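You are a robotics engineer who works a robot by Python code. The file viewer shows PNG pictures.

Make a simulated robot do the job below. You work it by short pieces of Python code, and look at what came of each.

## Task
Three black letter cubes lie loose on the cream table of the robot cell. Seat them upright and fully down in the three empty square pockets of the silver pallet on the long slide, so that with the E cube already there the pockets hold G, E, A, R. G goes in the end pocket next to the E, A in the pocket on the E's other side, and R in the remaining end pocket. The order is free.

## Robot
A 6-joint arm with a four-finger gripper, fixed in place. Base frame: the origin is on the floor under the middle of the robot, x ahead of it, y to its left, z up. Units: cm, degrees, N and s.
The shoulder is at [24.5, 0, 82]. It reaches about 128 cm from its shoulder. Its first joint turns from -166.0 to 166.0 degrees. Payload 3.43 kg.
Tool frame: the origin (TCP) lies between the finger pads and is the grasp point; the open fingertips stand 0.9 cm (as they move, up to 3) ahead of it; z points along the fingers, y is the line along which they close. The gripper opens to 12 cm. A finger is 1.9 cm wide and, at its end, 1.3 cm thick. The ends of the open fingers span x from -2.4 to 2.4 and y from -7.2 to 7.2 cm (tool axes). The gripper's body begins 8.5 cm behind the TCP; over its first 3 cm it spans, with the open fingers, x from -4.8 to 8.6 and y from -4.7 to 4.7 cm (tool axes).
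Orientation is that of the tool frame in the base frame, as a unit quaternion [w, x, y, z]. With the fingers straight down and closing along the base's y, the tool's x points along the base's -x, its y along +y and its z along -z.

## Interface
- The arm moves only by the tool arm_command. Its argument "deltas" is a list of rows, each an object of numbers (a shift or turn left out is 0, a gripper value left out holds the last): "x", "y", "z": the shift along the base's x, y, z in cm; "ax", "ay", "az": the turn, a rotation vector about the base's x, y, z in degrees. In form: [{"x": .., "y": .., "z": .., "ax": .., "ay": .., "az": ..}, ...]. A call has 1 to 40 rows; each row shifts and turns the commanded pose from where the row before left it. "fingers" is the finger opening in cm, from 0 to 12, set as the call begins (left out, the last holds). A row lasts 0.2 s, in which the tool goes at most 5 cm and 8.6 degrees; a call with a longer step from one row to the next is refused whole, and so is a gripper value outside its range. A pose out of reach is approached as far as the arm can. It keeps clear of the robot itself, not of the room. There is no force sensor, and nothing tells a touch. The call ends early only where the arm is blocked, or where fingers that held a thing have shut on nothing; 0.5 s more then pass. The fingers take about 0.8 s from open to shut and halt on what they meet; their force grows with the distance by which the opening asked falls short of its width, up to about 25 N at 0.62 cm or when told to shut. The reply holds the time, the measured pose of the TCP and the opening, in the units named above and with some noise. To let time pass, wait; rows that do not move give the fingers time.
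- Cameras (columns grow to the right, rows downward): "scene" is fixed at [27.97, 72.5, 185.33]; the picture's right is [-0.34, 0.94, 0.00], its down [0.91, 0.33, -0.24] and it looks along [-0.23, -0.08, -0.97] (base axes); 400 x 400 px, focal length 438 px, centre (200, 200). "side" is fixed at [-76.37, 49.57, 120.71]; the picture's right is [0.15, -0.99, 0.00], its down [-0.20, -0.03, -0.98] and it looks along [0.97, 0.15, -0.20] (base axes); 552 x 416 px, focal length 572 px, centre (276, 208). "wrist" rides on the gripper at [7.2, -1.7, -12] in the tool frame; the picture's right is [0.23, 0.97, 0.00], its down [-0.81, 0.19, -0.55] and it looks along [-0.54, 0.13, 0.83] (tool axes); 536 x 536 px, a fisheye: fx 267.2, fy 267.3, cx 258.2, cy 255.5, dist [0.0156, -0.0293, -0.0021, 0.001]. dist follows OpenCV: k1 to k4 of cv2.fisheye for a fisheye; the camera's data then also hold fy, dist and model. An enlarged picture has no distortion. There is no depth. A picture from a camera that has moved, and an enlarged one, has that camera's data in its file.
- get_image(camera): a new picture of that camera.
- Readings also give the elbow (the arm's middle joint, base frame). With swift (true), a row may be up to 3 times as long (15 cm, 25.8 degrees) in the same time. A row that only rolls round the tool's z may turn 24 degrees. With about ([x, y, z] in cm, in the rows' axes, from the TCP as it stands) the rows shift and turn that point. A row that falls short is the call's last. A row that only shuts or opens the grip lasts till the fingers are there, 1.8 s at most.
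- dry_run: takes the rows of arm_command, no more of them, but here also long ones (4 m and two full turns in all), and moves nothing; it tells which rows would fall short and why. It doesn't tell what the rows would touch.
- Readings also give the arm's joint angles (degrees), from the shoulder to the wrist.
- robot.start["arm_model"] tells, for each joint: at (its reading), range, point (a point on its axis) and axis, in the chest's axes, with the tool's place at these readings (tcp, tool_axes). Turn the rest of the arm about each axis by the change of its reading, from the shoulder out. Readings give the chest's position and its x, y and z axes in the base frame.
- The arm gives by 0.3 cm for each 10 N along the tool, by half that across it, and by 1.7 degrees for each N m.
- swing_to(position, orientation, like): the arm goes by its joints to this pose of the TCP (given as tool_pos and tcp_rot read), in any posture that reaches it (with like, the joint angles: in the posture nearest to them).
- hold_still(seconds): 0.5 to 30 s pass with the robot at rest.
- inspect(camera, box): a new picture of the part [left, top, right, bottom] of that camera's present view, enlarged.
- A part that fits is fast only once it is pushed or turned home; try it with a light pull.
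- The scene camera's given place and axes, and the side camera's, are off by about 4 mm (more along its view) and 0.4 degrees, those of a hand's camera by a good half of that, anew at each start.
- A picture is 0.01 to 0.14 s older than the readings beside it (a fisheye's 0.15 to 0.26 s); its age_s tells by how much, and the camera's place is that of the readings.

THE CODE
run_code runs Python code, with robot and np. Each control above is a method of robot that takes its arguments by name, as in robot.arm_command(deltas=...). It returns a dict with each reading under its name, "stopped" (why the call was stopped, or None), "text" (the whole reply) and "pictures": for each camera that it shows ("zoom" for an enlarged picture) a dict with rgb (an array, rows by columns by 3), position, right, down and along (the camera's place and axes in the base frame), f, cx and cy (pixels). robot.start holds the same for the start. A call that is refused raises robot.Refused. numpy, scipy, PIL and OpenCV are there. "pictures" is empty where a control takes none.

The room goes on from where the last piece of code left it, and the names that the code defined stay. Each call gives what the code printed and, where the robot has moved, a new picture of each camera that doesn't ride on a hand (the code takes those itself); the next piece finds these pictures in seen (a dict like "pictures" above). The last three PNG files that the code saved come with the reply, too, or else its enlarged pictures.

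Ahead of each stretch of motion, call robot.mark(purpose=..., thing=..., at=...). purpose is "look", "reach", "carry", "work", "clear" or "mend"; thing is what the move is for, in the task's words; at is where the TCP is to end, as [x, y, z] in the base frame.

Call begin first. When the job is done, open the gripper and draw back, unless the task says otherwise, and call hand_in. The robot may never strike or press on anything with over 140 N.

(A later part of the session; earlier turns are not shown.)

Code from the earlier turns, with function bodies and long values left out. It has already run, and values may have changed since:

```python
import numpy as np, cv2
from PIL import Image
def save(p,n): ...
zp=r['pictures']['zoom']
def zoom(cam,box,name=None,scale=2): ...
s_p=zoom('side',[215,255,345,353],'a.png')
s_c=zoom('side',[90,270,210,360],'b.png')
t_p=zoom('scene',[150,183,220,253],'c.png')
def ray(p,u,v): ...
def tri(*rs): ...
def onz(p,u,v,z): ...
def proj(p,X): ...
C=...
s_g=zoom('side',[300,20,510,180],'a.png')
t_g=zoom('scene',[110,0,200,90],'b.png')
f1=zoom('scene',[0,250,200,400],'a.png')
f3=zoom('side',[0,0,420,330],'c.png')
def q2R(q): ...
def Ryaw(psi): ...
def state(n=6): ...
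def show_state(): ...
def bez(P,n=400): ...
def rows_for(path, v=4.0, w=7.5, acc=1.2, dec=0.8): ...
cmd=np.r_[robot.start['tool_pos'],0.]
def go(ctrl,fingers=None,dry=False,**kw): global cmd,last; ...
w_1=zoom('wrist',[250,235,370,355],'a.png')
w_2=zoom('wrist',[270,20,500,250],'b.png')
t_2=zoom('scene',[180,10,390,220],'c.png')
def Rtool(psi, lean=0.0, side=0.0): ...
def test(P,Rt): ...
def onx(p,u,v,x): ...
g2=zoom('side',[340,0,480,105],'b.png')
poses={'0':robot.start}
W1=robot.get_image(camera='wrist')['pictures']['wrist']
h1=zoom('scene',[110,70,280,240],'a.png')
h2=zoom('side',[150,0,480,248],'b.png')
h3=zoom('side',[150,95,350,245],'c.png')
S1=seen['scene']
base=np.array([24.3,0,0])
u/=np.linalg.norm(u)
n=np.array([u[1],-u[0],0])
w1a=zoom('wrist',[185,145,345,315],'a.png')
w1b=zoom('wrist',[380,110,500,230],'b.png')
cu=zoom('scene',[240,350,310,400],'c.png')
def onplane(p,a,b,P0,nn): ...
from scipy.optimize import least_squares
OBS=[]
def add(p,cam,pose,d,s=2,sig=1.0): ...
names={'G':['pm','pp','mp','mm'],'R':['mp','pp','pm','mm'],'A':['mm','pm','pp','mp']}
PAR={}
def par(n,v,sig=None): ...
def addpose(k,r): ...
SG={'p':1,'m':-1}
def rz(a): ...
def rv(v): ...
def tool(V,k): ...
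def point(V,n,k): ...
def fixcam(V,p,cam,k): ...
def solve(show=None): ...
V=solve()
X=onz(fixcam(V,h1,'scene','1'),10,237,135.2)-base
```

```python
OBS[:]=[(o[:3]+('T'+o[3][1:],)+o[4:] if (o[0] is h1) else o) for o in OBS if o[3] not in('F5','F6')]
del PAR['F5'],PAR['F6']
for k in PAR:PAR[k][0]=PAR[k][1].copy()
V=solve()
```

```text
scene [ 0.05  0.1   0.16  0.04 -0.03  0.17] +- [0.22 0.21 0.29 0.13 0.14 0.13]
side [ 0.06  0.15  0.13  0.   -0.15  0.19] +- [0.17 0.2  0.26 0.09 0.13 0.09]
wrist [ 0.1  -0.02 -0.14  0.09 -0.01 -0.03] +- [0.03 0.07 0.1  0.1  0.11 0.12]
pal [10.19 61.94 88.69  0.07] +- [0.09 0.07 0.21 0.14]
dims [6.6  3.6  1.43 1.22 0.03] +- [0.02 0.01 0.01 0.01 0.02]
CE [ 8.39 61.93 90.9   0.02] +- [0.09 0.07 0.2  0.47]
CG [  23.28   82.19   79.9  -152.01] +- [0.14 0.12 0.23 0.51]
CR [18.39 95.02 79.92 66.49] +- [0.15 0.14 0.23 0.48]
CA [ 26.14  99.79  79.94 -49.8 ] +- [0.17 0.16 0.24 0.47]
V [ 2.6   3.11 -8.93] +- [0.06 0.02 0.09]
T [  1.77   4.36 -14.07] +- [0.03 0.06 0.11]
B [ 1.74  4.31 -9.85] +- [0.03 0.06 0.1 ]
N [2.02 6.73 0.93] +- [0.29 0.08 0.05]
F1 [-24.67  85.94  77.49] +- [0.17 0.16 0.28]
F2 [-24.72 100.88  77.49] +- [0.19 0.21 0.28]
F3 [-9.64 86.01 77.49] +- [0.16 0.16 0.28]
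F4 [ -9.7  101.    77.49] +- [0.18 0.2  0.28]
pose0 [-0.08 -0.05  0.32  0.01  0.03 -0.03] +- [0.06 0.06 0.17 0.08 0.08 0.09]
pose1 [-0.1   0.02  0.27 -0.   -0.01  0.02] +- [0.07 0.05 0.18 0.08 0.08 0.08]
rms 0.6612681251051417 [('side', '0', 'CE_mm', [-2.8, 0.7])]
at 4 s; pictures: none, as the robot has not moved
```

```python
_ls=least_squares
def least_squares(f,x,**k): return _ls(f,x,method='lm')
V=solve()
go([[16,88,96,-49.8],[24.5,97.5,89,-49.8],[25.6,99.0,85.5,-49.8]],dry=True)
t,Rm=tool(V,'1');q=fixcam(V,h3,'side','1')
for a in [(492,782),(590,768)]:
    print('tip',Rm.T@(onplane(q,a[0]/2,a[1]/2,t+Rm@[0,-3.5,0],Rm[:,1])-t))
for a in [(360,733),(418,727),(360,632)]:
    print('pad',Rm.T@(onplane(q,a[0]/2,a[1]/2,t+Rm@[0,2.75,0],Rm[:,1])-t))
```

```text
scene [ 0.01  0.12  0.46 -0.02 -0.09  0.29] +- [0.21 0.2  0.21 0.13 0.14 0.11]
side [ 0.2   0.24  0.66 -0.09 -0.2  -0.02] +- [0.15 0.13 0.22 0.08 0.12 0.08]
wrist [ 0.09  0.13 -0.06  0.17 -0.12 -0.04] +- [0.03 0.06 0.09 0.1  0.1  0.11]
pal [10.31 61.84 88.5   0.07] +- [0.07 0.06 0.11 0.12]
dims [6.58 3.59 1.43 1.22 0.03] +- [0.02 0.01 0.01 0.01 0.02]
CE [ 8.51 61.83 90.7   0.99] +- [0.07 0.06 0.1  0.41]
CG [  23.43   82.05   79.57 -152.36] +- [0.11 0.11 0.13 0.48]
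CR [18.56 94.87 79.58 66.2 ] +- [0.12 0.13 0.13 0.46]
CA [ 26.31  99.64  79.58 -49.72] +- [0.13 0.15 0.14 0.45]
V [ 2.47  3.09 -8.98] +- [0.05 0.02 0.08]
T [  1.75   4.28 -14.05] +- [0.03 0.06 0.1 ]
B [ 1.74  4.27 -9.86] +- [0.02 0.06 0.09]
N [2.01 6.76 0.9 ] +- [0.28 0.07 0.05]
F1 [-24.43  85.91  77.14] +- [0.15 0.15 0.2 ]
F2 [-24.43 100.83  77.14] +- [0.17 0.19 0.2 ]
F3 [-9.44 85.94 77.14] +- [0.14 0.14 0.2 ]
F4 [ -9.43 100.89  77.14] +- [0.15 0.18 0.2 ]
pose0 [-0.    0.    0.04 -0.01  0.03 -0.05] +- [0.05 0.05 0.04 0.08 0.08 0.08]
pose1 [-0.   -0.   -0.04  0.02 -0.02  0.04] +- [0.05 0.05 0.04 0.08 0.08 0.08]
rms 0.4941250572187801 []
[[  5.    68.   103.   -49.8 ]
 [  5.35  68.63 102.78 -49.8 ]
 [  6.2   70.15 102.23 -49.8 ]
 [  7.57  72.57 101.33 -49.8 ]
 [  9.37  75.65 100.13 -49.8 ]
 [ 11.24  78.72  98.84 -49.8 ]
 [ 13.13  81.75  97.49 -49.8 ]
 [ 15.07  84.71  96.07 -49.8 ]
 [ 17.03  87.62  94.55 -49.8 ]
 [ 19.02  90.44  92.93 -49.8 ]
 [ 21.02  93.17  91.18 -49.8 ]
 [ 22.77  95.45  89.48 -49.8 ]
 [ 24.1   97.13  87.98 -49.8 ]
 [ 24.99  98.24  86.75 -49.8 ]
 [ 25.46  98.82  85.87 -49.8 ]
 [ 25.6   99.    85.5  -49.8 ]]
every row is in reach
tip [ 1.57 -3.5   2.94]
tip [-1.32 -3.5   2.96]
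pad [2.33 2.75 2.81]
pad [0.58 2.75 2.87]
pad [2.25 2.75 0.01]
at 4 s; pictures: scene, side
```

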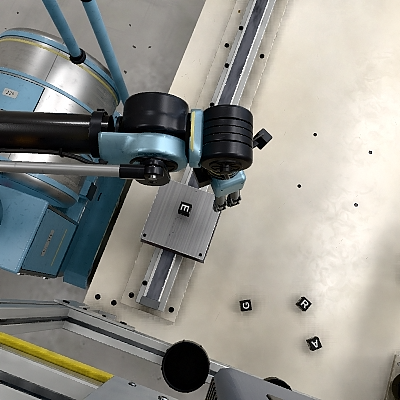

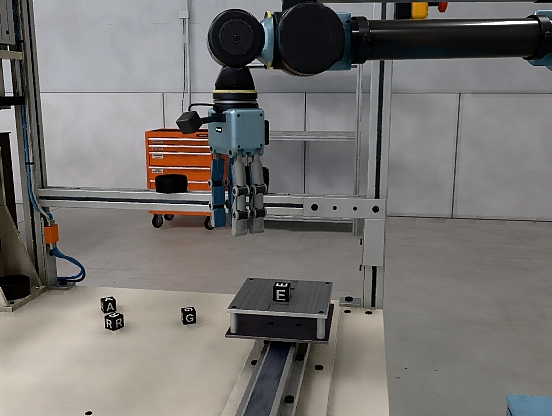

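```python
robot.mark(purpose='reach',thing='A cube',at=[26.5,99.4,81.0])
r=go([[16,88,96,-49.8],[24.5,97.7,89,-49.8],[25.9,99.2,84.8,-49.8]])
addpose('2',r)
w2a=zoom('wrist',[185,145,355,315],'a.png')
s2=zoom('side',[60,230,180,340],'b.png')
t2=zoom('scene',[0,200,200,400],'c.png')
```

```text
15 rows None cmd [ 25.9  99.2  84.8 -49.8]
time_s: 6.9
tool_pos: [25.84, 99.23, 84.75]
tcp_rot: [-0.002, 0.421, 0.907, 0.002]
width: 5.47
joint angles: [-90.1, 65.7, 0.0, 81.0, -0.8, 89.8, 139.8]
elbow: [24.32, 45.19, 102.61]
joints allow a turn about the tool's z of: [30.0, -310.0]
chest position: [25.4, -0.01, 81.66]
chest axes: [[0.9999, 0.0, -0.0132], [0.0, 1.0, -0.0001], [0.0132, 0.0001, 0.9999]]
zyx [-49.8    0.11   0.3 ]
{'position': array([ 19.66, 103.42,  96.74]), 'right': array([0.59, 0.8 , 0.  ]), 'down': array([ 0.67, -0.5 ,  0.55]), 'along': array([ 0.45, -0.33, -0.83]), 'f': 765.2, 'cx': 227.7, 'cy': 353.3, 'age_s': 0.225} (536, 536, 3)
{'position': array([-76.37,  49.57, 120.71]), 'right': array([ 0.15, -0.99,  0.  ]), 'down': array([-0.2 , -0.03, -0.98]), 'along': array([ 0.97,  0.15, -0.2 ]), 'f': 2161.2, 'cx': 866.0, 'cy': -83.2, 'age_s': 0.033} (416, 552, 3)
{'position': array([ 27.97,  72.5 , 185.33]), 'right': array([-0.34,  0.94,  0.  ]), 'down': array([ 0.91,  0.33, -0.24]), 'along': array([-0.23, -0.08, -0.97]), 'f': 875.4, 'cx': 400.0, 'cy': 0.0, 'age_s': 0.037} (400, 400, 3)
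at 7 s; pictures: scene, side, a.png, b.png, c.png
```

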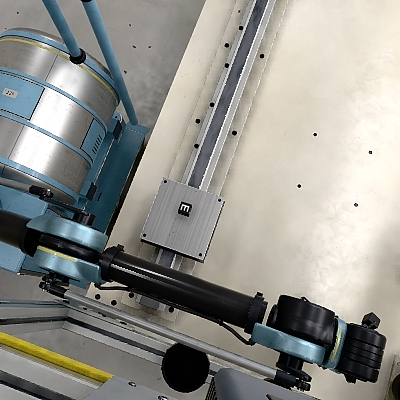

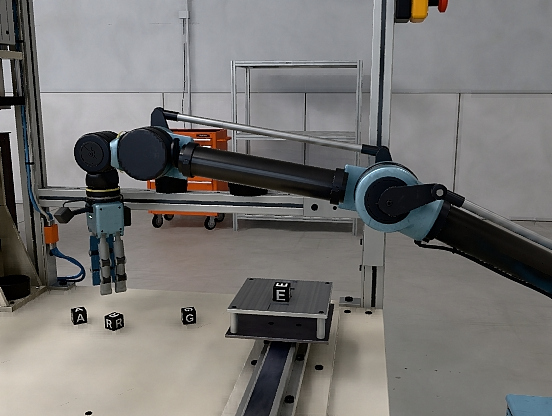

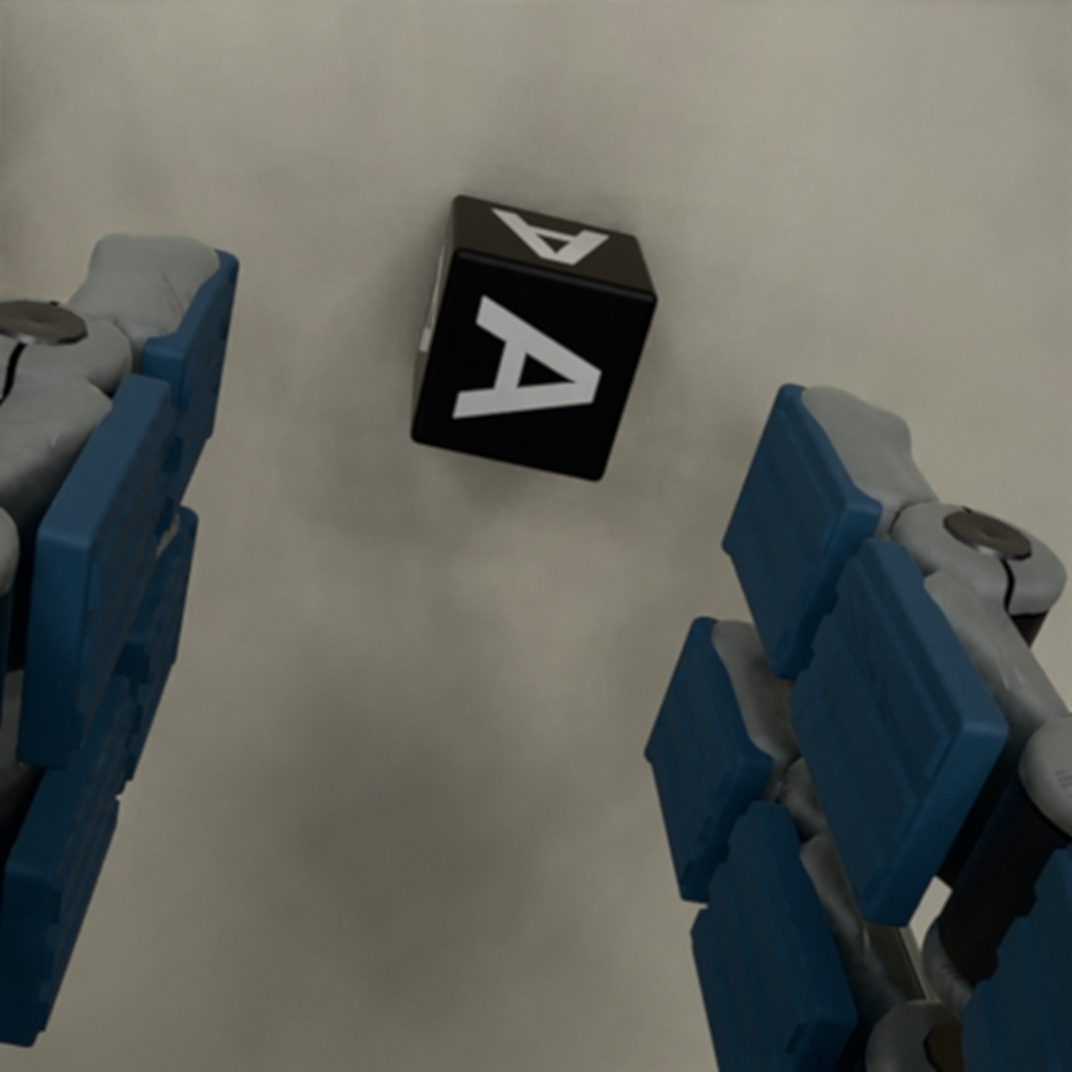

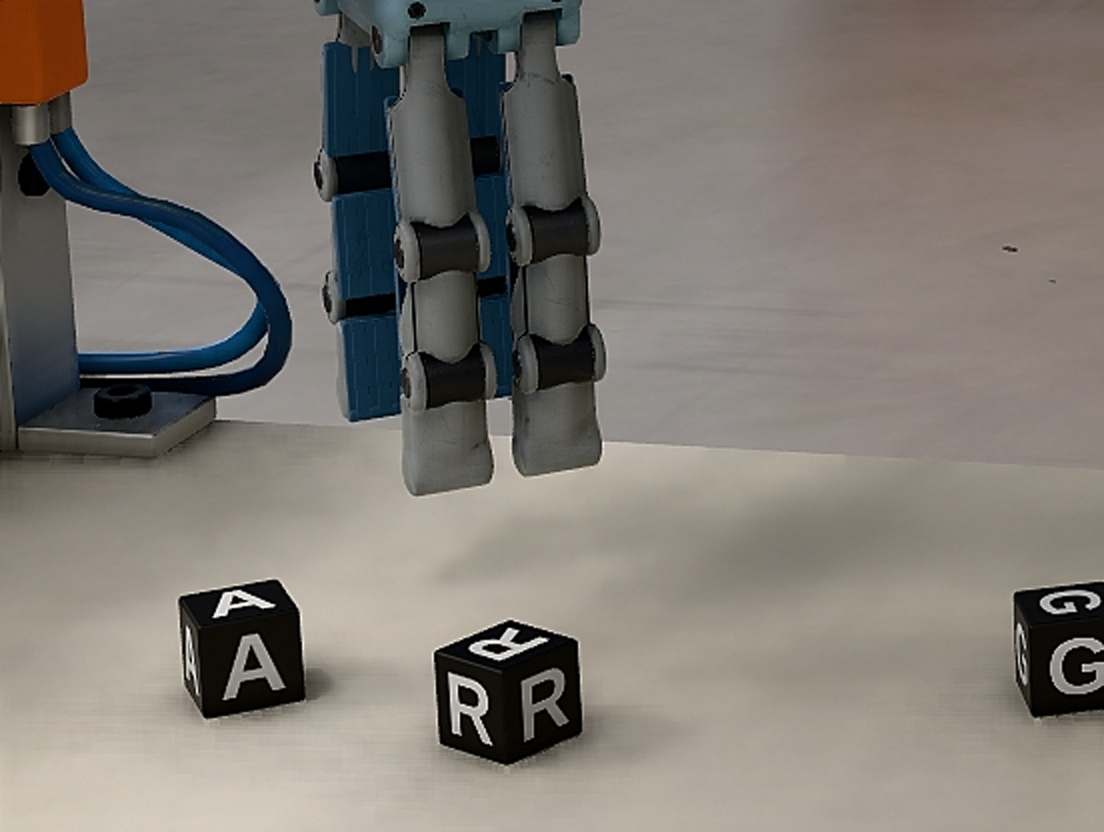

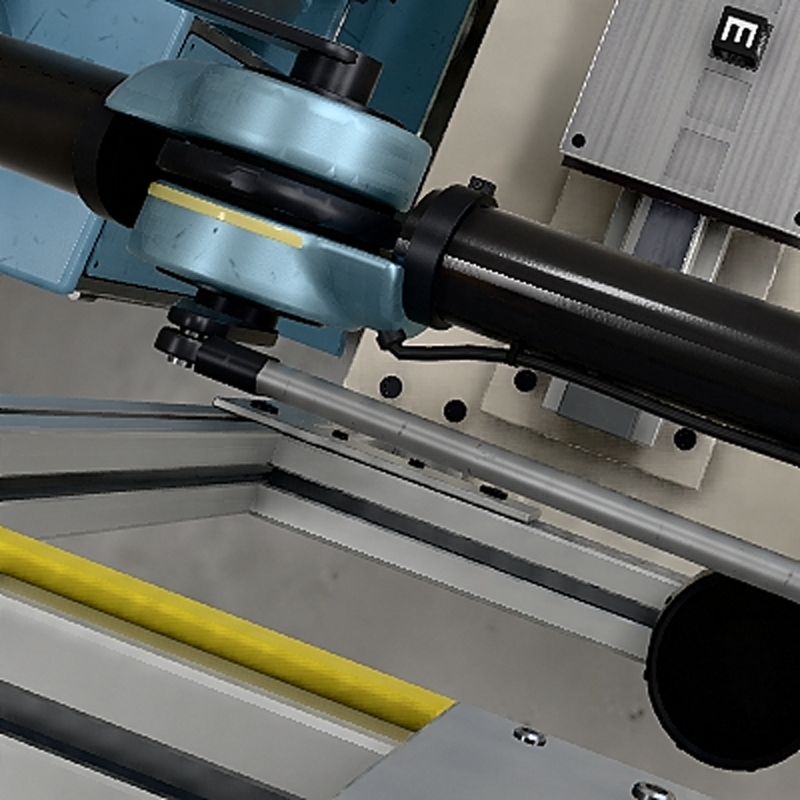

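```python
par('Ca',[22,103,79.6,-50])
add(w2a,'wrist','2',{'Ca_mm':(455,250),'Ca_mp':(659,296),'Ca_pp':(602,483),'Ca_pm':(410,441),'Ca_mmb':(455,194),'Ca_mpb':(638,235)})
add(s2,'side','2',{'Ca_mm':(198,627),'Ca_pm':(299,611),'Ca_pp':(277,578),'Ca_mp':(178,596),'Ca_mmb':(204,719),'Ca_pmb':(306,700),'CR_pp':(433,653),'CR_pm':(511,618),'CR_mm':(578,639),'CR_mpb':(506,766),'B_pm':(417,10)})
V=solve()
def grasp_pos(c,psi,off,z):
    return np.r_[V[c][:2]+(rz(psi)@[off,0,0])[:2],z,psi]
g=grasp_pos('Ca',V['Ca'][3],0.35,81);print(g)
def test(P,Rt):
    rvv=(Rt*Ryaw(cmd[3]).inv()).as_rotvec(degrees=True);a=np.array(P)-cmd[:3]
    return robot.dry_run(deltas=[dict(x=a[0],y=a[1],z=a[2],ax=rvv[0],ay=rvv[1],az=rvv[2])])['text']
for lean in (0,4,6,8,10,12,15,18):
    Rt=Rtool(g[3],lean);zt=Rt.apply([0,0,1]);tip=np.r_[g[:2],78.1]
    for back in (0,3):
        P=tip-zt*(3+back);print(lean,back,P,test(P,Rt))
t2b=zoom('scene',[250,250,400,400],'a.png')
W2=robot.get_image(camera='wrist')['pictures']['wrist']
Image.fromarray(cv2.resize(W2['rgb'],None,fx=2,fy=2,interpolation=cv2.INTER_CUBIC)).save('b.png')
```

```text
scene [-1.95  0.84  1.67  0.95  0.81  2.44] +- [0.2  0.2  0.19 0.12 0.13 0.09]
side [-3.6   1.09 -0.01  0.66  2.69  0.31] +- [0.14 0.12 0.18 0.07 0.09 0.07]
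wrist [ 0.58 -0.96 -1.41  0.23 -1.54  1.7 ] +- [0.03 0.06 0.09 0.09 0.08 0.1 ]
pal [ 9.52 61.05 89.01 -2.39] +- [0.07 0.04 0.1  0.1 ]
dims [6.57 3.58 1.42 1.21 0.05] +- [0.02 0.01 0.01 0.   0.02]
CE [ 7.77 61.13 91.16 -1.31] +- [0.07 0.04 0.09 0.41]
CG [  23.12   80.32   80.54 -154.57] +- [0.11 0.06 0.11 0.47]
CR [18.82 93.12 80.53 63.63] +- [0.11 0.08 0.11 0.42]
CA [ 26.63  97.41  80.56 -52.15] +- [0.13 0.08 0.11 0.44]
V [ 3.41  3.27 -9.09] +- [0.05 0.02 0.08]
T [  1.72   3.95 -14.19] +- [0.03 0.06 0.09]
B [  1.34   4.15 -10.33] +- [0.02 0.06 0.09]
N [2.38 6.91 0.93] +- [0.26 0.07 0.05]
F1 [-24.26  86.2   77.67] +- [0.12 0.14 0.19]
F2 [-23.66 100.97  77.67] +- [0.13 0.17 0.19]
F3 [-9.33 85.62 77.67] +- [0.12 0.13 0.19]
F4 [ -8.74 100.4   77.67] +- [0.13 0.15 0.19]
pose0 [-0.03  0.52  0.1  -0.07 -0.33 -0.13] +- [0.05 0.04 0.04 0.08 0.08 0.08]
pose1 [ 0.46 -0.99  0.12 -1.45 -0.78 -0.55] +- [0.05 0.04 0.03 0.07 0.08 0.08]
pose2 [-0.44  0.44 -0.2   1.89  1.23  0.5 ] +- [0.05 0.05 0.04 0.09 0.1  0.1 ]
Ca [ 23.94 101.95  79.42 -52.24] +- [0.07 0.07 0.11 0.36]
rms 3.672766674502539 [('scene', '0', 'S_mp', [4.4, -0.5]), ('scene', '0', 'S_mm', [0.1, -3.5]), ('scene', '0', 'S_pp', [1.8, 3.3]), ('scene', '0', 'S_pm', [-4.2, 1.0]), ('side', '0', 'S_pp', [-3.5, 3.1]), ('side', '0', 'PR_pm', [-3.2, 2.8]), ('side', '0', 'PR_pp', [-2.7, 3.3]), ('side', '0', 'CE_mm', [-2.6, 1.7]), ('side', '0', 'CE_pm', [-2.6, 2.3]), ('side', '0', 'CA_mm', [-0.3, 2.8]), ('wrist', '1', 'S_mp', [-4.7, 8.7]), ('wrist', '1', 'S_pm', [1.3, -4.4]), ('wrist', '1', 'PG_pp', [-1.6, 4.5]), ('wrist', '1', 'PE_mm', [-0.8, 2.9]), ('wrist', '1', 'CE_mm', [-1.1, 4.7]), ('wrist', '1', 'CE_pp', [-2.3, 3.5]), ('wrist', '1', 'CA_mp', [3.2, 0.2]), ('side', '0', 'V_pp', [-3.6, -0.3]), ('side', '0', 'V_pm', [7.4, -0.5]), ('wrist',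 '1', 'V_pm', [6.5, 5.6]), ('wrist', '1', 'V_pp', [-6.9, -0.7]), ('side', '1', 'V_pm', [-3.5, 0.9]), ('side', '1', 'V_pp', [-9.8, 3.3]), ('side', '1', 'T_pm', [6.6, 0.3]), ('side', '1', 'T_mm', [2.9, -1.2]), ('side', '1', 'B_pm', [16.8, -8.3]), ('side', '1', 'B_mm', [0.5, -8.0]), ('scene', '0', 'B_mp', [4.8, -7.5]), ('scene', '0', 'B_pp', [-4.9, 9.7]), ('scene', '1', 'T_pp', [0.2, -2.8]), ('wrist', '2', 'Ca_mm', [3.7, -6.3]), ('wrist', '2', 'Ca_mp', [0.5, -4.6]), ('wrist', '2', 'Ca_pp', [-0.4, -5.5]), ('wrist', '2', 'Ca_pm', [2.5, -6.0]), ('side', '2', 'Ca_mm', [9.2, -3.2]), ('side', '2', 'Ca_pm', [7.4, -4.1]), ('side', '2', 'Ca_pp', [6.8, -1.9]), ('side', '2', 'Ca_mp', [8.3, -2.3]), ('side', '2', 'Ca_mmb', [9.2, -4.1]), ('side', '2', 'Ca_pmb', [6.6, -4.0]), ('side', '2', 'B_pm', [-35.7, 13.5])]
[ 24.15 101.67  81.   -52.24]
0 0 [ 24.15 101.67  81.1 ] would fall short: row 1 (row 1: the arm is stretched; short by 1.2 cm and 1.0 degrees; no clear posture reaches the last pose from here; it does with the tool turned by [24.0, 18.0, 0.0] degrees about the base axes)
0 3 [ 24.15 101.67  84.1 ] would fall short: row 1 (row 1: the arm is stretched; short by 1.8 cm and 1.0 degrees; no clear posture reaches the last pose from here; it does with the tool turned by [24.0, 18.0, 0.0] degrees about the base axes)
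4 0 [ 24.28 101.51  81.09] every row is in reach
4 3 [ 24.41 101.34  84.09] every row is in reach
6 0 [ 24.34 101.42  81.08] every row is in reach
6 3 [ 24.54 101.18  84.07] every row is in reach
8 0 [ 24.41 101.34  81.07] every row is in reach
8 3 [ 24.66 101.01  84.04] every row is in reach
10 0 [ 24.47 101.26  81.05] every row is in reach
10 3 [ 24.79 100.85  84.01] every row is in reach
12 0 [ 24.53 101.18  81.03] every row is in reach
12 3 [ 24.92 100.69  83.97] every row is in reach
15 0 [ 24.63 101.06  81.  ] every row is in reach
15 3 [ 25.1  100.44  83.9 ] every row is in reach
18 0 [ 24.72 100.94  80.95] every row is in reach
18 3 [ 25.29 100.21  83.81] every row is in reach
{'position': array([ 27.97,  72.5 , 185.33]), 'right': array([-0.34,  0.94,  0.  ]), 'down': array([ 0.91,  0.33, -0.24]), 'along': array([-0.23, -0.08, -0.97]), 'f': 1167.2, 'cx': -133.3, 'cy': -133.3, 'age_s': 0.037} (400, 400, 3)
at 7 s; pictures: scene, side, a.png, b.png
```

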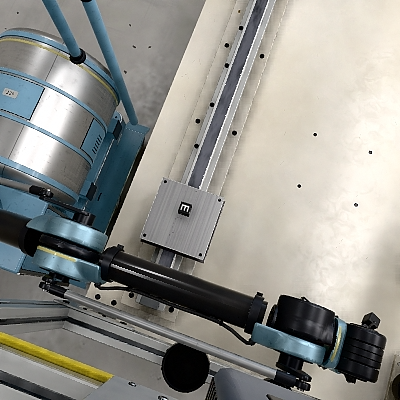

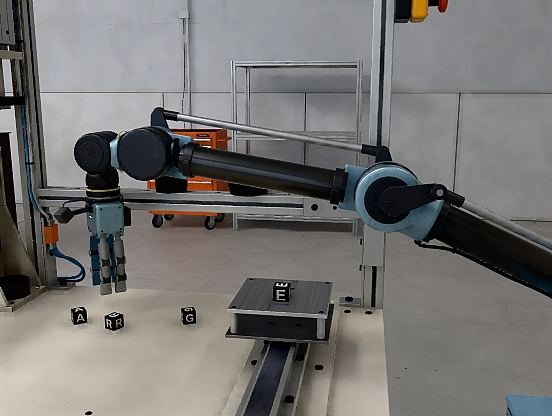

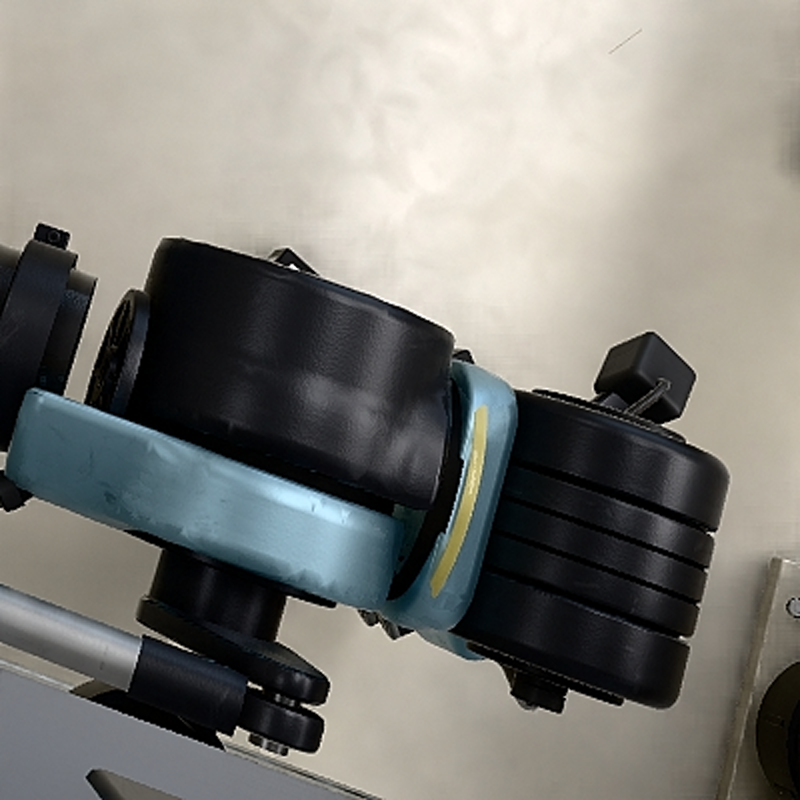

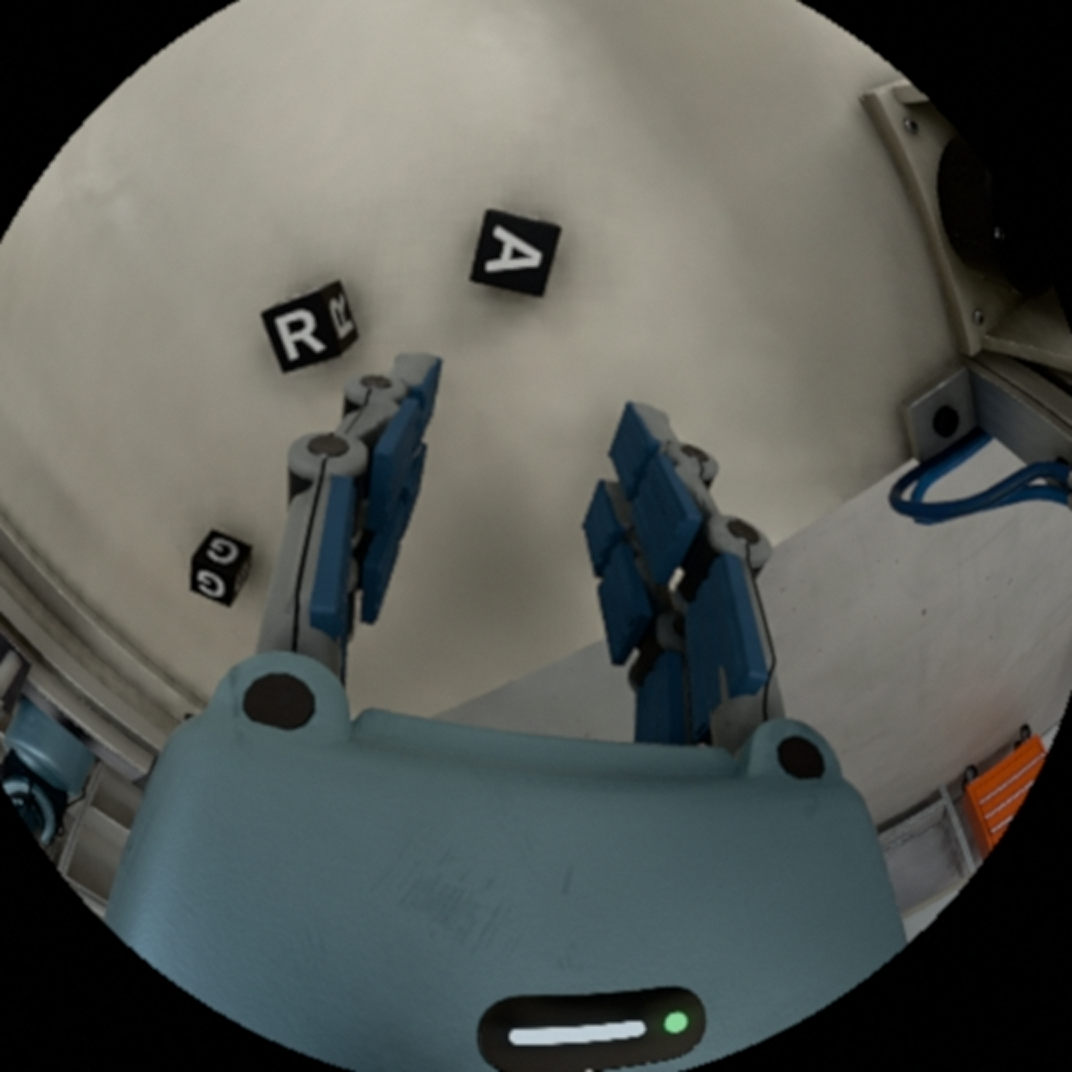

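```python
OBS[:]=[o for o in OBS if o[2]!='2']
w2c=zoom('wrist',[120,85,300,215],'a.png')
s2=zoom('side',[50,220,170,340],'b.png')
W2b=robot.get_image(camera='wrist')['pictures']['wrist']
def cen(im,b):
    g=im[b[1]:b[3],b[0]:b[2]].mean(2)<50;y,x=np.nonzero(g);return x.mean()+b[0],y.mean()+b[1]
print(cen(W2['rgb'],[220,80,300,165]),cen(W2b['rgb'],[220,80,300,165]))
```

```text
{'position': array([ 19.64, 103.41,  96.74]), 'right': array([0.59, 0.8 , 0.  ]), 'down': array([ 0.67, -0.5 ,  0.55]), 'along': array([ 0.45, -0.33, -0.83]), 'f': 620.9, 'cx': 422.1, 'cy': 576.0, 'age_s': 0.225} (536, 536, 3)
{'position': array([-76.37,  49.57, 120.71]), 'right': array([ 0.15, -0.99,  0.  ]), 'down': array([-0.2 , -0.03, -0.98]), 'along': array([ 0.97,  0.15, -0.2 ]), 'f': 1981.1, 'cx': 851.5, 'cy': -41.6, 'age_s': 0.033} (416, 552, 3)
(np.float64(257.3910939012585), np.float64(126.69409486931268)) (np.float64(257.4053518334985), np.float64(126.63032705649158))
at 7 s; pictures: a.png, b.png
```

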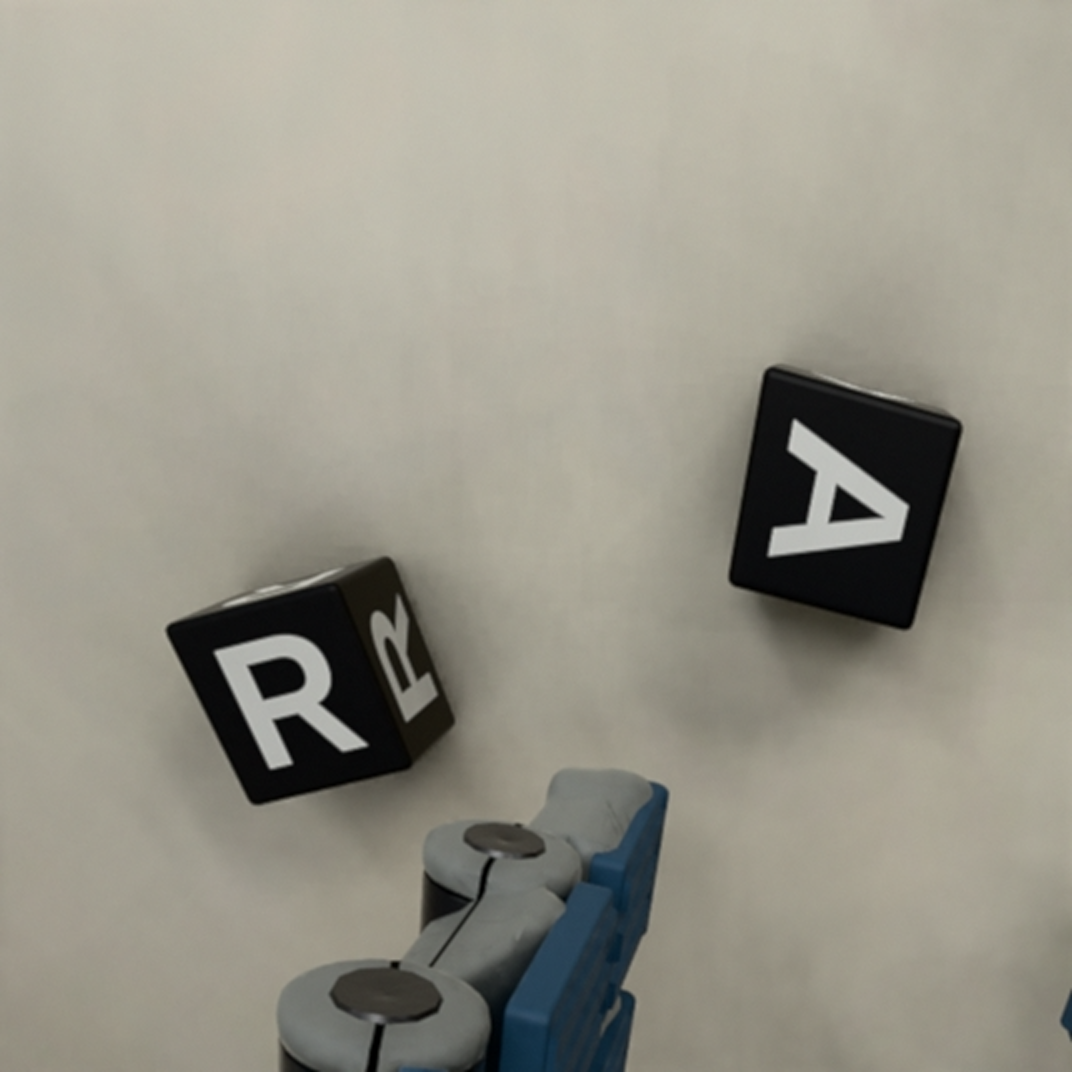

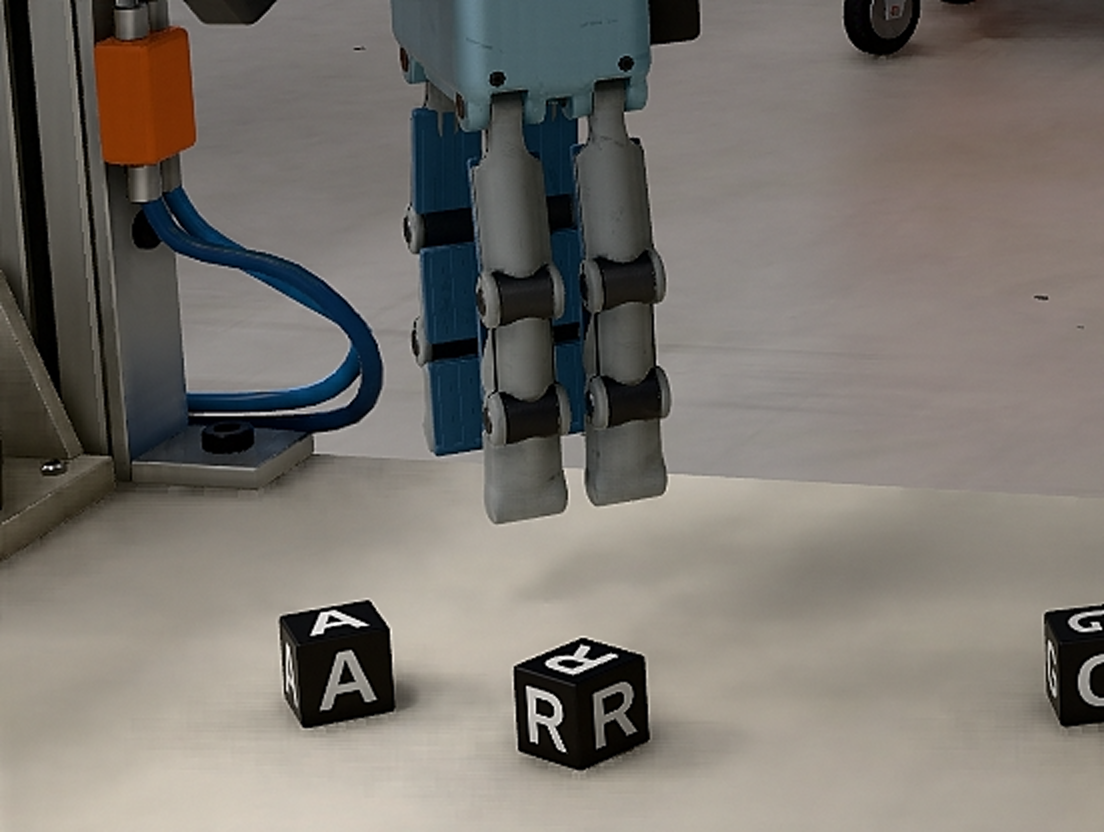

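```python
for k in PAR:PAR[k][0]=PAR[k][1].copy()
add(w2c,'wrist','2',{'Ca_mm':(766,368),'Ca_mp':(962,423),'Ca_pp':(911,630),'Ca_pm':(729,583),'CR_mp':(166,627),'CR_pp':(338,582),'CR_pm':(411,767),'CR_mm':(253,805),'CR_ppb':(388,556),'CR_pmb':(456,720)})
add(s2,'side','2',{'Ca_mm':(298,645),'Ca_pm':(391,630),'Ca_pp':(371,599),'Ca_mp':(279,616),'Ca_mmb':(303,728),'Ca_pmb':(396,711),'CR_pp':(513,668),'CR_pm':(584,637),'CR_mm':(646,655),'CR_mpb':(580,770),'B_pm':(498,78),'B_mm':(626,63)})
V=solve()
g=grasp_pos('Ca',V['Ca'][3],0.35,81);print(g)
for lean in (6,8,10,12,14,16,18):
    Rt=Rtool(g[3],lean);zt=Rt.apply([0,0,1]);tip=np.r_[g[:2],78.1]
    for back in (0,3):
        P=tip-zt*(3+back);print(lean,back,P,test(P,Rt)[:90])
```

```text
scene [-0.26  0.55  0.58  0.36  0.06  0.34] +- [0.2  0.19 0.14 0.12 0.13 0.07]
side [-0.34  0.26 -0.   -0.17  0.17 -0.13] +- [0.12 0.12 0.15 0.07 0.08 0.07]
wrist [ 0.16 -0.04 -0.5   0.3  -0.41 -0.41] +- [0.02 0.06 0.08 0.09 0.08 0.09]
pal [10.06 61.71 88.33 -0.05] +- [0.05 0.04 0.09 0.09]
dims [6.61 3.6  1.43 1.23 0.03] +- [0.01 0.01 0.01 0.   0.02]
CE [ 8.27 61.72 90.54  0.97] +- [0.05 0.04 0.09 0.4 ]
CG [  23.18   81.9    79.32 -152.38] +- [0.06 0.05 0.1  0.47]
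CR [18.27 94.82 79.3  66.96] +- [0.06 0.06 0.1  0.29]
CA [ 26.08  99.49  79.31 -49.83] +- [0.07 0.07 0.1  0.44]
V [ 2.66  3.15 -9.08] +- [0.05 0.02 0.08]
T [  1.78   4.16 -14.08] +- [0.03 0.06 0.09]
B [ 1.75  4.15 -9.81] +- [0.02 0.05 0.09]
N [2.09 6.83 0.9 ] +- [0.28 0.07 0.05]
F1 [-24.99  85.92  76.63] +- [0.12 0.12 0.18]
F2 [-24.97 100.91  76.63] +- [0.13 0.14 0.18]
F3 [-9.89 85.92 76.63] +- [0.11 0.11 0.18]
F4 [ -9.87 100.94  76.63] +- [0.12 0.13 0.18]
pose0 [-0.06  0.04  0.04  0.    0.03 -0.16] +- [0.04 0.04 0.04 0.08 0.08 0.08]
pose1 [ 0.06 -0.08 -0.14 -0.22 -0.06 -0.31] +- [0.03 0.03 0.03 0.07 0.08 0.08]
pose2 [-0.01  0.04  0.1   0.12  0.16  0.59] +- [0.05 0.05 0.04 0.09 0.1  0.09]
Ca [ 20.75 102.64  79.06 -50.17] +- [0.06 0.06 0.11 0.39]
rms 1.5912876747055866 [('side', '0', 'CR_mp', [-1.7, 3.2]), ('side', '0', 'CR_pp', [-3.7, 1.1]), ('side', '0', 'CR_pm', [-4.7, -0.6]), ('wrist', '1', 'V_pp', [-2.6, 0.2]), ('side', '1', 'V_pm', [-0.5, -2.7]), ('wrist', '2', 'Ca_mm', [4.1, -3.8]), ('wrist', '2', 'Ca_mp', [1.4, -2.6]), ('wrist', '2', 'Ca_pp', [-0.1, -4.7]), ('wrist', '2', 'Ca_pm', [2.5, -5.7]), ('wrist', '2', 'CR_mp', [-0.5, 3.2]), ('wrist', '2', 'CR_pp', [-2.8, 4.1]), ('wrist', '2', 'CR_ppb', [1.0, 3.5]), ('wrist', '2', 'CR_pmb', [-1.2, 3.6]), ('side', '2', 'Ca_mm', [6.9, -1.3]), ('side', '2', 'Ca_pm', [6.4, -2.4]), ('side', '2', 'Ca_pp', [5.8, -1.1]), ('side', '2', 'Ca_mp', [6.5, -1.2]), ('side', '2', 'Ca_mmb', [7.5, -0.5]), ('side', '2', 'Ca_pmb', [6.7, -1.1]), ('side', '2', 'CR_pm', [-2.9, 0.6]), ('side', '2', 'B_pm', [-3.0, -2.4]), ('side', '2', 'B_mm', [-2.9, -2.3])]
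[ 20.97 102.37  81.   -50.17]
6 0 [ 21.18 102.13  81.08] every row is in reach
6 3 [ 21.38 101.89  84.07] every row is in reach
8 0 [ 21.24 102.05  81.07] every row is in reach
8 3 [ 21.51 101.73  84.04] every row is in reach
10 0 [ 21.31 101.97  81.05] every row is in reach
10 3 [ 21.64 101.57  84.01] every row is in reach
12 0 [ 21.37 101.89  81.03] every row is in reach
12 3 [ 21.77 101.41  83.97] every row is in reach
14 0 [ 21.44 101.81  81.01] every row is in reach
14 3 [ 21.9  101.25  83.92] every row is in reach
16 0 [ 21.5  101.73  80.98] every row is in reach
16 3 [ 22.03 101.1   83.87] every row is in reach
18 0 [ 21.57 101.66  80.95] every row is in reach
18 3 [ 22.16 100.95  83.81] every row is in reach
at 7 s; pictures: scene, side
```

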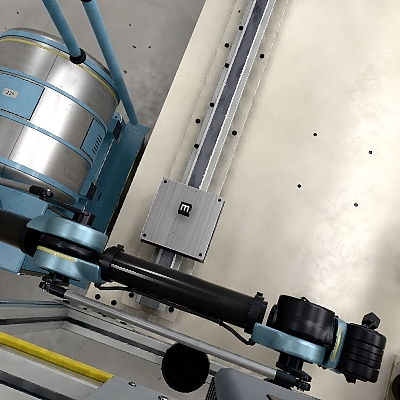

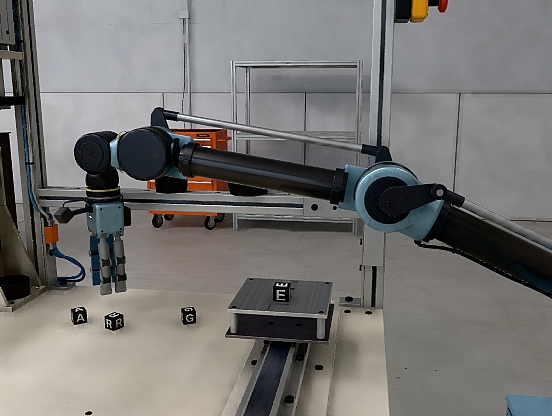

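```python
r=robot.hold_still(seconds=0.5);print(r['text']);addpose('3',r)
OBS[:]=[o for o in OBS if not(o[0] is w2c and o[3].startswith('Ca'))]
w3=zoom('wrist',[120,75,300,205],'a.png')
s3=zoom('side',[50,220,170,340],'b.png')
```

```text
time_s: 7.6
tool_pos: [25.8, 99.23, 84.77]
tcp_rot: [-0.001, 0.421, 0.907, 0.002]
width: 5.47
joint angles: [-90.1, 65.6, 0.0, 81.0, -0.8, 89.8, 139.8]
elbow: [24.46, 45.26, 102.35]
chest position: [25.4, -0.01, 81.66]
chest axes: [[0.9999, 0.0, -0.0132], [0.0, 1.0, -0.0001], [0.0132, 0.0001, 0.9999]]
{'position': array([ 19.62, 103.41,  96.74]), 'right': array([0.59, 0.8 , 0.  ]), 'down': array([ 0.67, -0.5 ,  0.55]), 'along': array([ 0.45, -0.33, -0.83]), 'f': 605.2, 'cx': 422.5, 'cy': 602.1, 'age_s': 0.236} (536, 536, 3)
{'position': array([-76.37,  49.57, 120.71]), 'right': array([ 0.15, -0.99,  0.  ]), 'down': array([-0.2 , -0.03, -0.98]), 'along': array([ 0.97,  0.15, -0.2 ]), 'f': 1981.1, 'cx': 851.5, 'cy': -41.6, 'age_s': 0.043} (416, 552, 3)
at 8 s; pictures: scene, side, a.png, b.png
```

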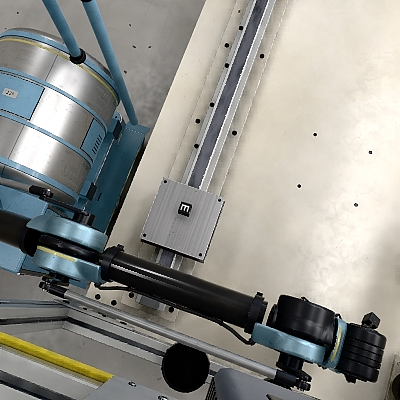

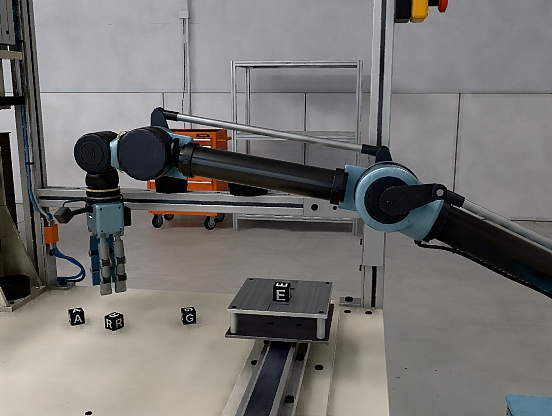

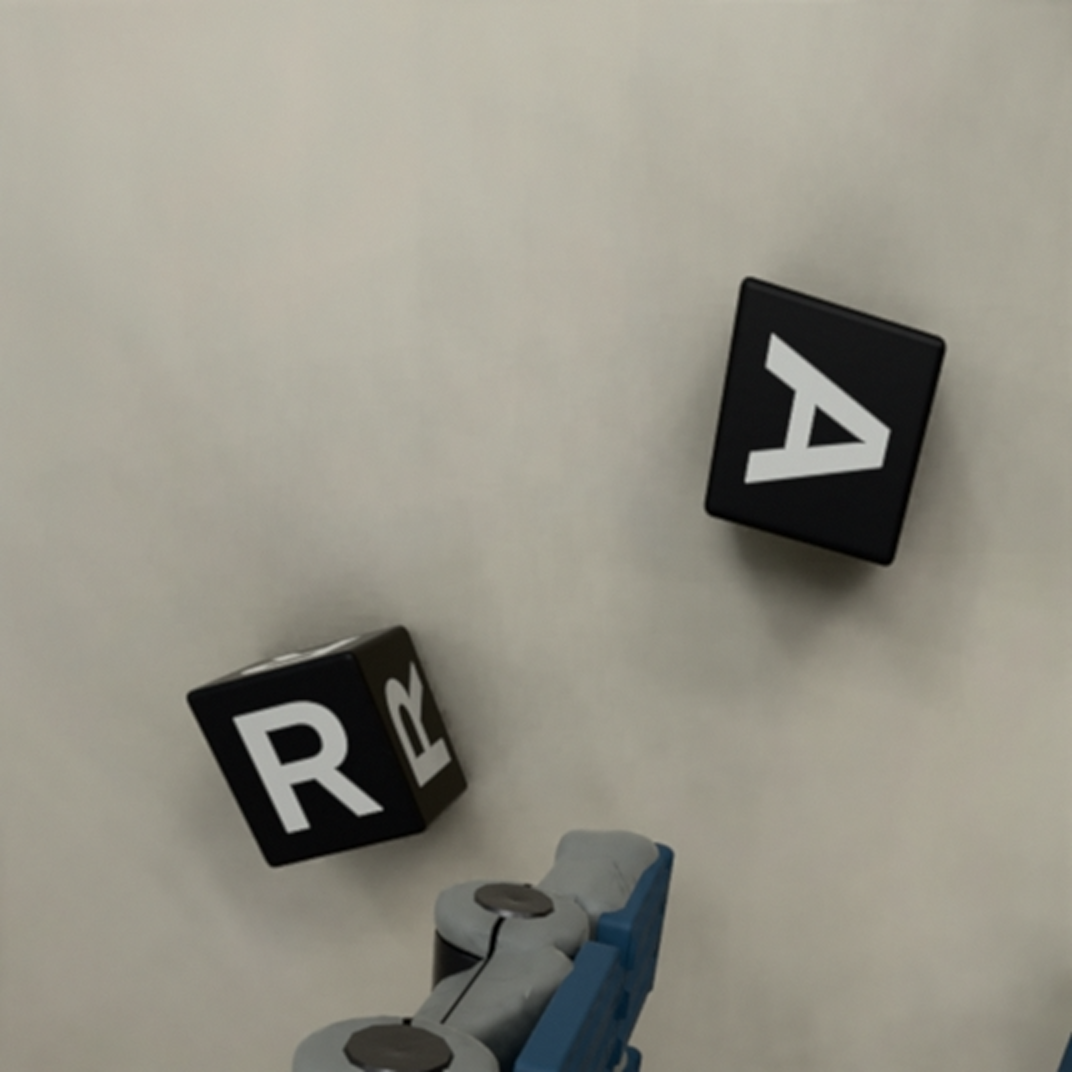

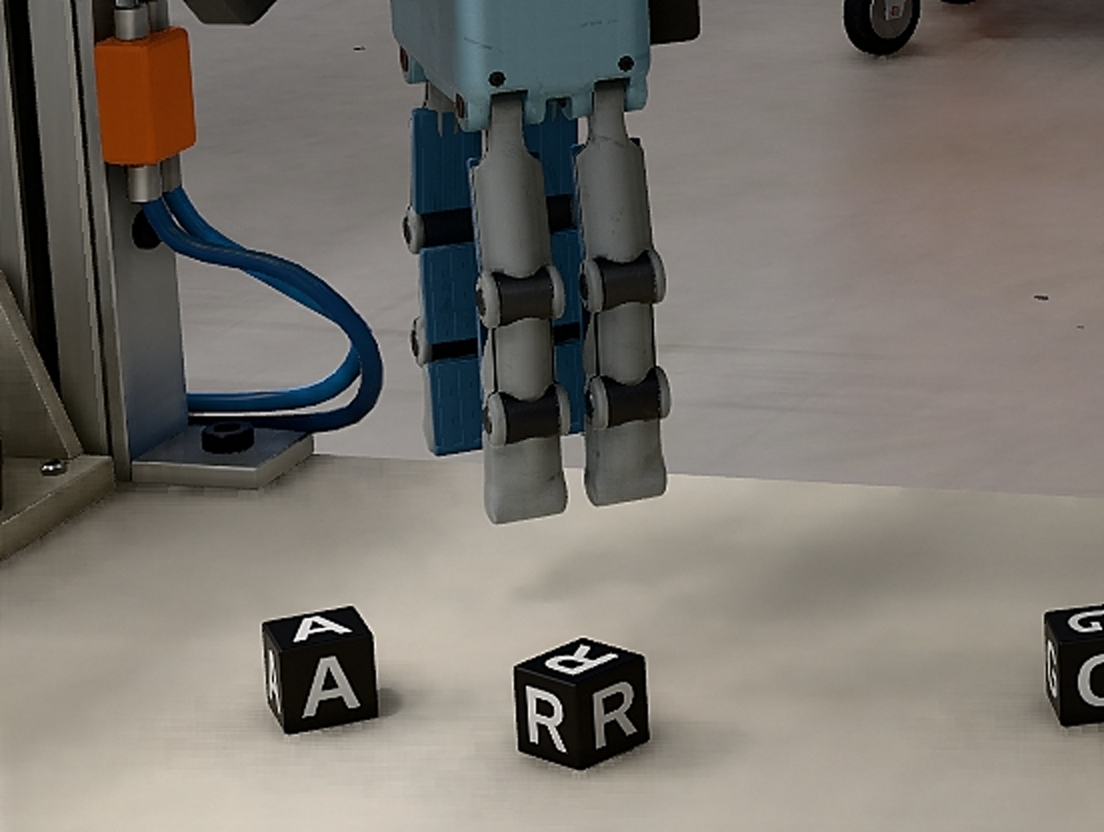

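```python
OBS[:]=[o for o in OBS if not o[3].startswith('Ca')]
for k in PAR:PAR[k][0]=PAR[k][1].copy()
add(w3,'wrist','3',{'Ca_mm':(744,276),'Ca_mp':(947,340),'Ca_pp':(891,567),'Ca_pm':(705,513),'CR_mp':(187,695),'CR_pp':(354,651),'CR_pm':(424,831),'CR_mm':(272,868),'CR_ppb':(403,625),'CR_pmb':(468,786)})
add(s3,'side','3',{'Ca_mm':(281,651),'Ca_pm':(374,635),'Ca_pp':(354,605),'Ca_mp':(261,622),'Ca_mmb':(286,734),'Ca_pmb':(379,717),'B_pm':(498,78),'B_mm':(626,63)})
V=solve()
g=grasp_pos('Ca',V['Ca'][3],0.35,81);print(g)
for lean in (6,8,10,12):
    Rt=Rtool(g[3],lean);zt=Rt.apply([0,0,1]);tip=np.r_[g[:2],78.1]
    for back in (0,3):
        P=tip-zt*(3+back);print(lean,back,P,test(P,Rt)[:90])
s3b=zoom('side',[50,220,170,340]);print(cen(s3['rgb'],[120,290,200,380]),cen(s3b['rgb'],[120,290,200,380]))
```

```text
scene [-0.08  0.14  0.3  -0.02 -0.01  0.27] +- [0.2  0.19 0.14 0.11 0.13 0.06]
side [ 0.19  0.21  0.37 -0.15 -0.22 -0.06] +- [0.12 0.12 0.15 0.07 0.08 0.07]
wrist [ 0.11  0.09 -0.15  0.22 -0.13 -0.05] +- [0.02 0.06 0.08 0.09 0.08 0.09]
pal [10.29 61.86 88.38  0.08] +- [0.05 0.04 0.09 0.08]
dims [6.6  3.6  1.43 1.22 0.03] +- [0.01 0.01 0.01 0.   0.02]
CE [ 8.49 61.86 90.59  1.  ] +- [0.05 0.04 0.09 0.4 ]
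CG [  23.45   82.14   79.38 -152.36] +- [0.06 0.04 0.09 0.48]
CR [18.56 95.02 79.38 66.3 ] +- [0.05 0.05 0.09 0.24]
CA [ 26.34  99.8   79.38 -49.72] +- [0.06 0.05 0.1  0.45]
V [ 2.53  3.1  -9.01] +- [0.04 0.02 0.08]
T [  1.76   4.26 -14.09] +- [0.03 0.06 0.09]
B [ 1.74  4.25 -9.91] +- [0.02 0.05 0.09]
N [2.04 6.78 0.9 ] +- [0.28 0.06 0.05]
F1 [-24.58  86.02  76.96] +- [0.12 0.12 0.17]
F2 [-24.59 101.    76.96] +- [0.12 0.13 0.17]
F3 [-9.54 86.05 76.96] +- [0.11 0.11 0.17]
F4 [ -9.53 101.05  76.96] +- [0.11 0.12 0.17]
pose0 [-0.02 -0.01  0.05 -0.03  0.04 -0.04] +- [0.04 0.04 0.04 0.08 0.08 0.08]
pose1 [ 0.01  0.02 -0.1  -0.05 -0.03  0.05] +- [0.03 0.03 0.03 0.07 0.08 0.08]
pose2 [ 0.01  0.01  0.03  0.01 -0.01 -0.  ] +- [0.04 0.04 0.04 0.09 0.09 0.1 ]
Ca [ 19.68 103.17  79.37 -50.77] +- [0.05 0.05 0.1  0.36]
pose3 [-0.01 -0.01  0.02  0.04  0.02 -0.01] +- [0.04 0.04 0.04 0.09 0.09 0.09]
rms 0.521899980843295 []
[ 19.9  102.9   81.   -50.77]
6 0 [ 20.1  102.65  81.08] every row is in reach
6 3 [ 20.3  102.41  84.07] every row is in reach
8 0 [ 20.16 102.57  81.07] every row is in reach
8 3 [ 20.43 102.25  84.04] every row is in reach
10 0 [ 20.23 102.49  81.05] every row is in reach
10 3 [ 20.56 102.09  84.01] every row is in reach
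12 0 [ 20.3  102.41  81.03] every row is in reach
12 3 [ 20.69 101.93  83.97] every row is in reach
{'position': array([-76.37,  49.57, 120.71]), 'right': array([ 0.15, -0.99,  0.  ]), 'down': array([-0.2 , -0.03, -0.98]), 'along': array([ 0.97,  0.15, -0.2 ]), 'f': 1981.1, 'cx': 851.5, 'cy': -41.6, 'age_s': 0.043} (416, 552, 3)
(np.float64(160.89704604691573), np.float64(334.66420503909643)) (np.float64(160.8772234273319), np.float64(334.6837310195228))
at 8 s; pictures: scene, side, 114_zoom.png
```

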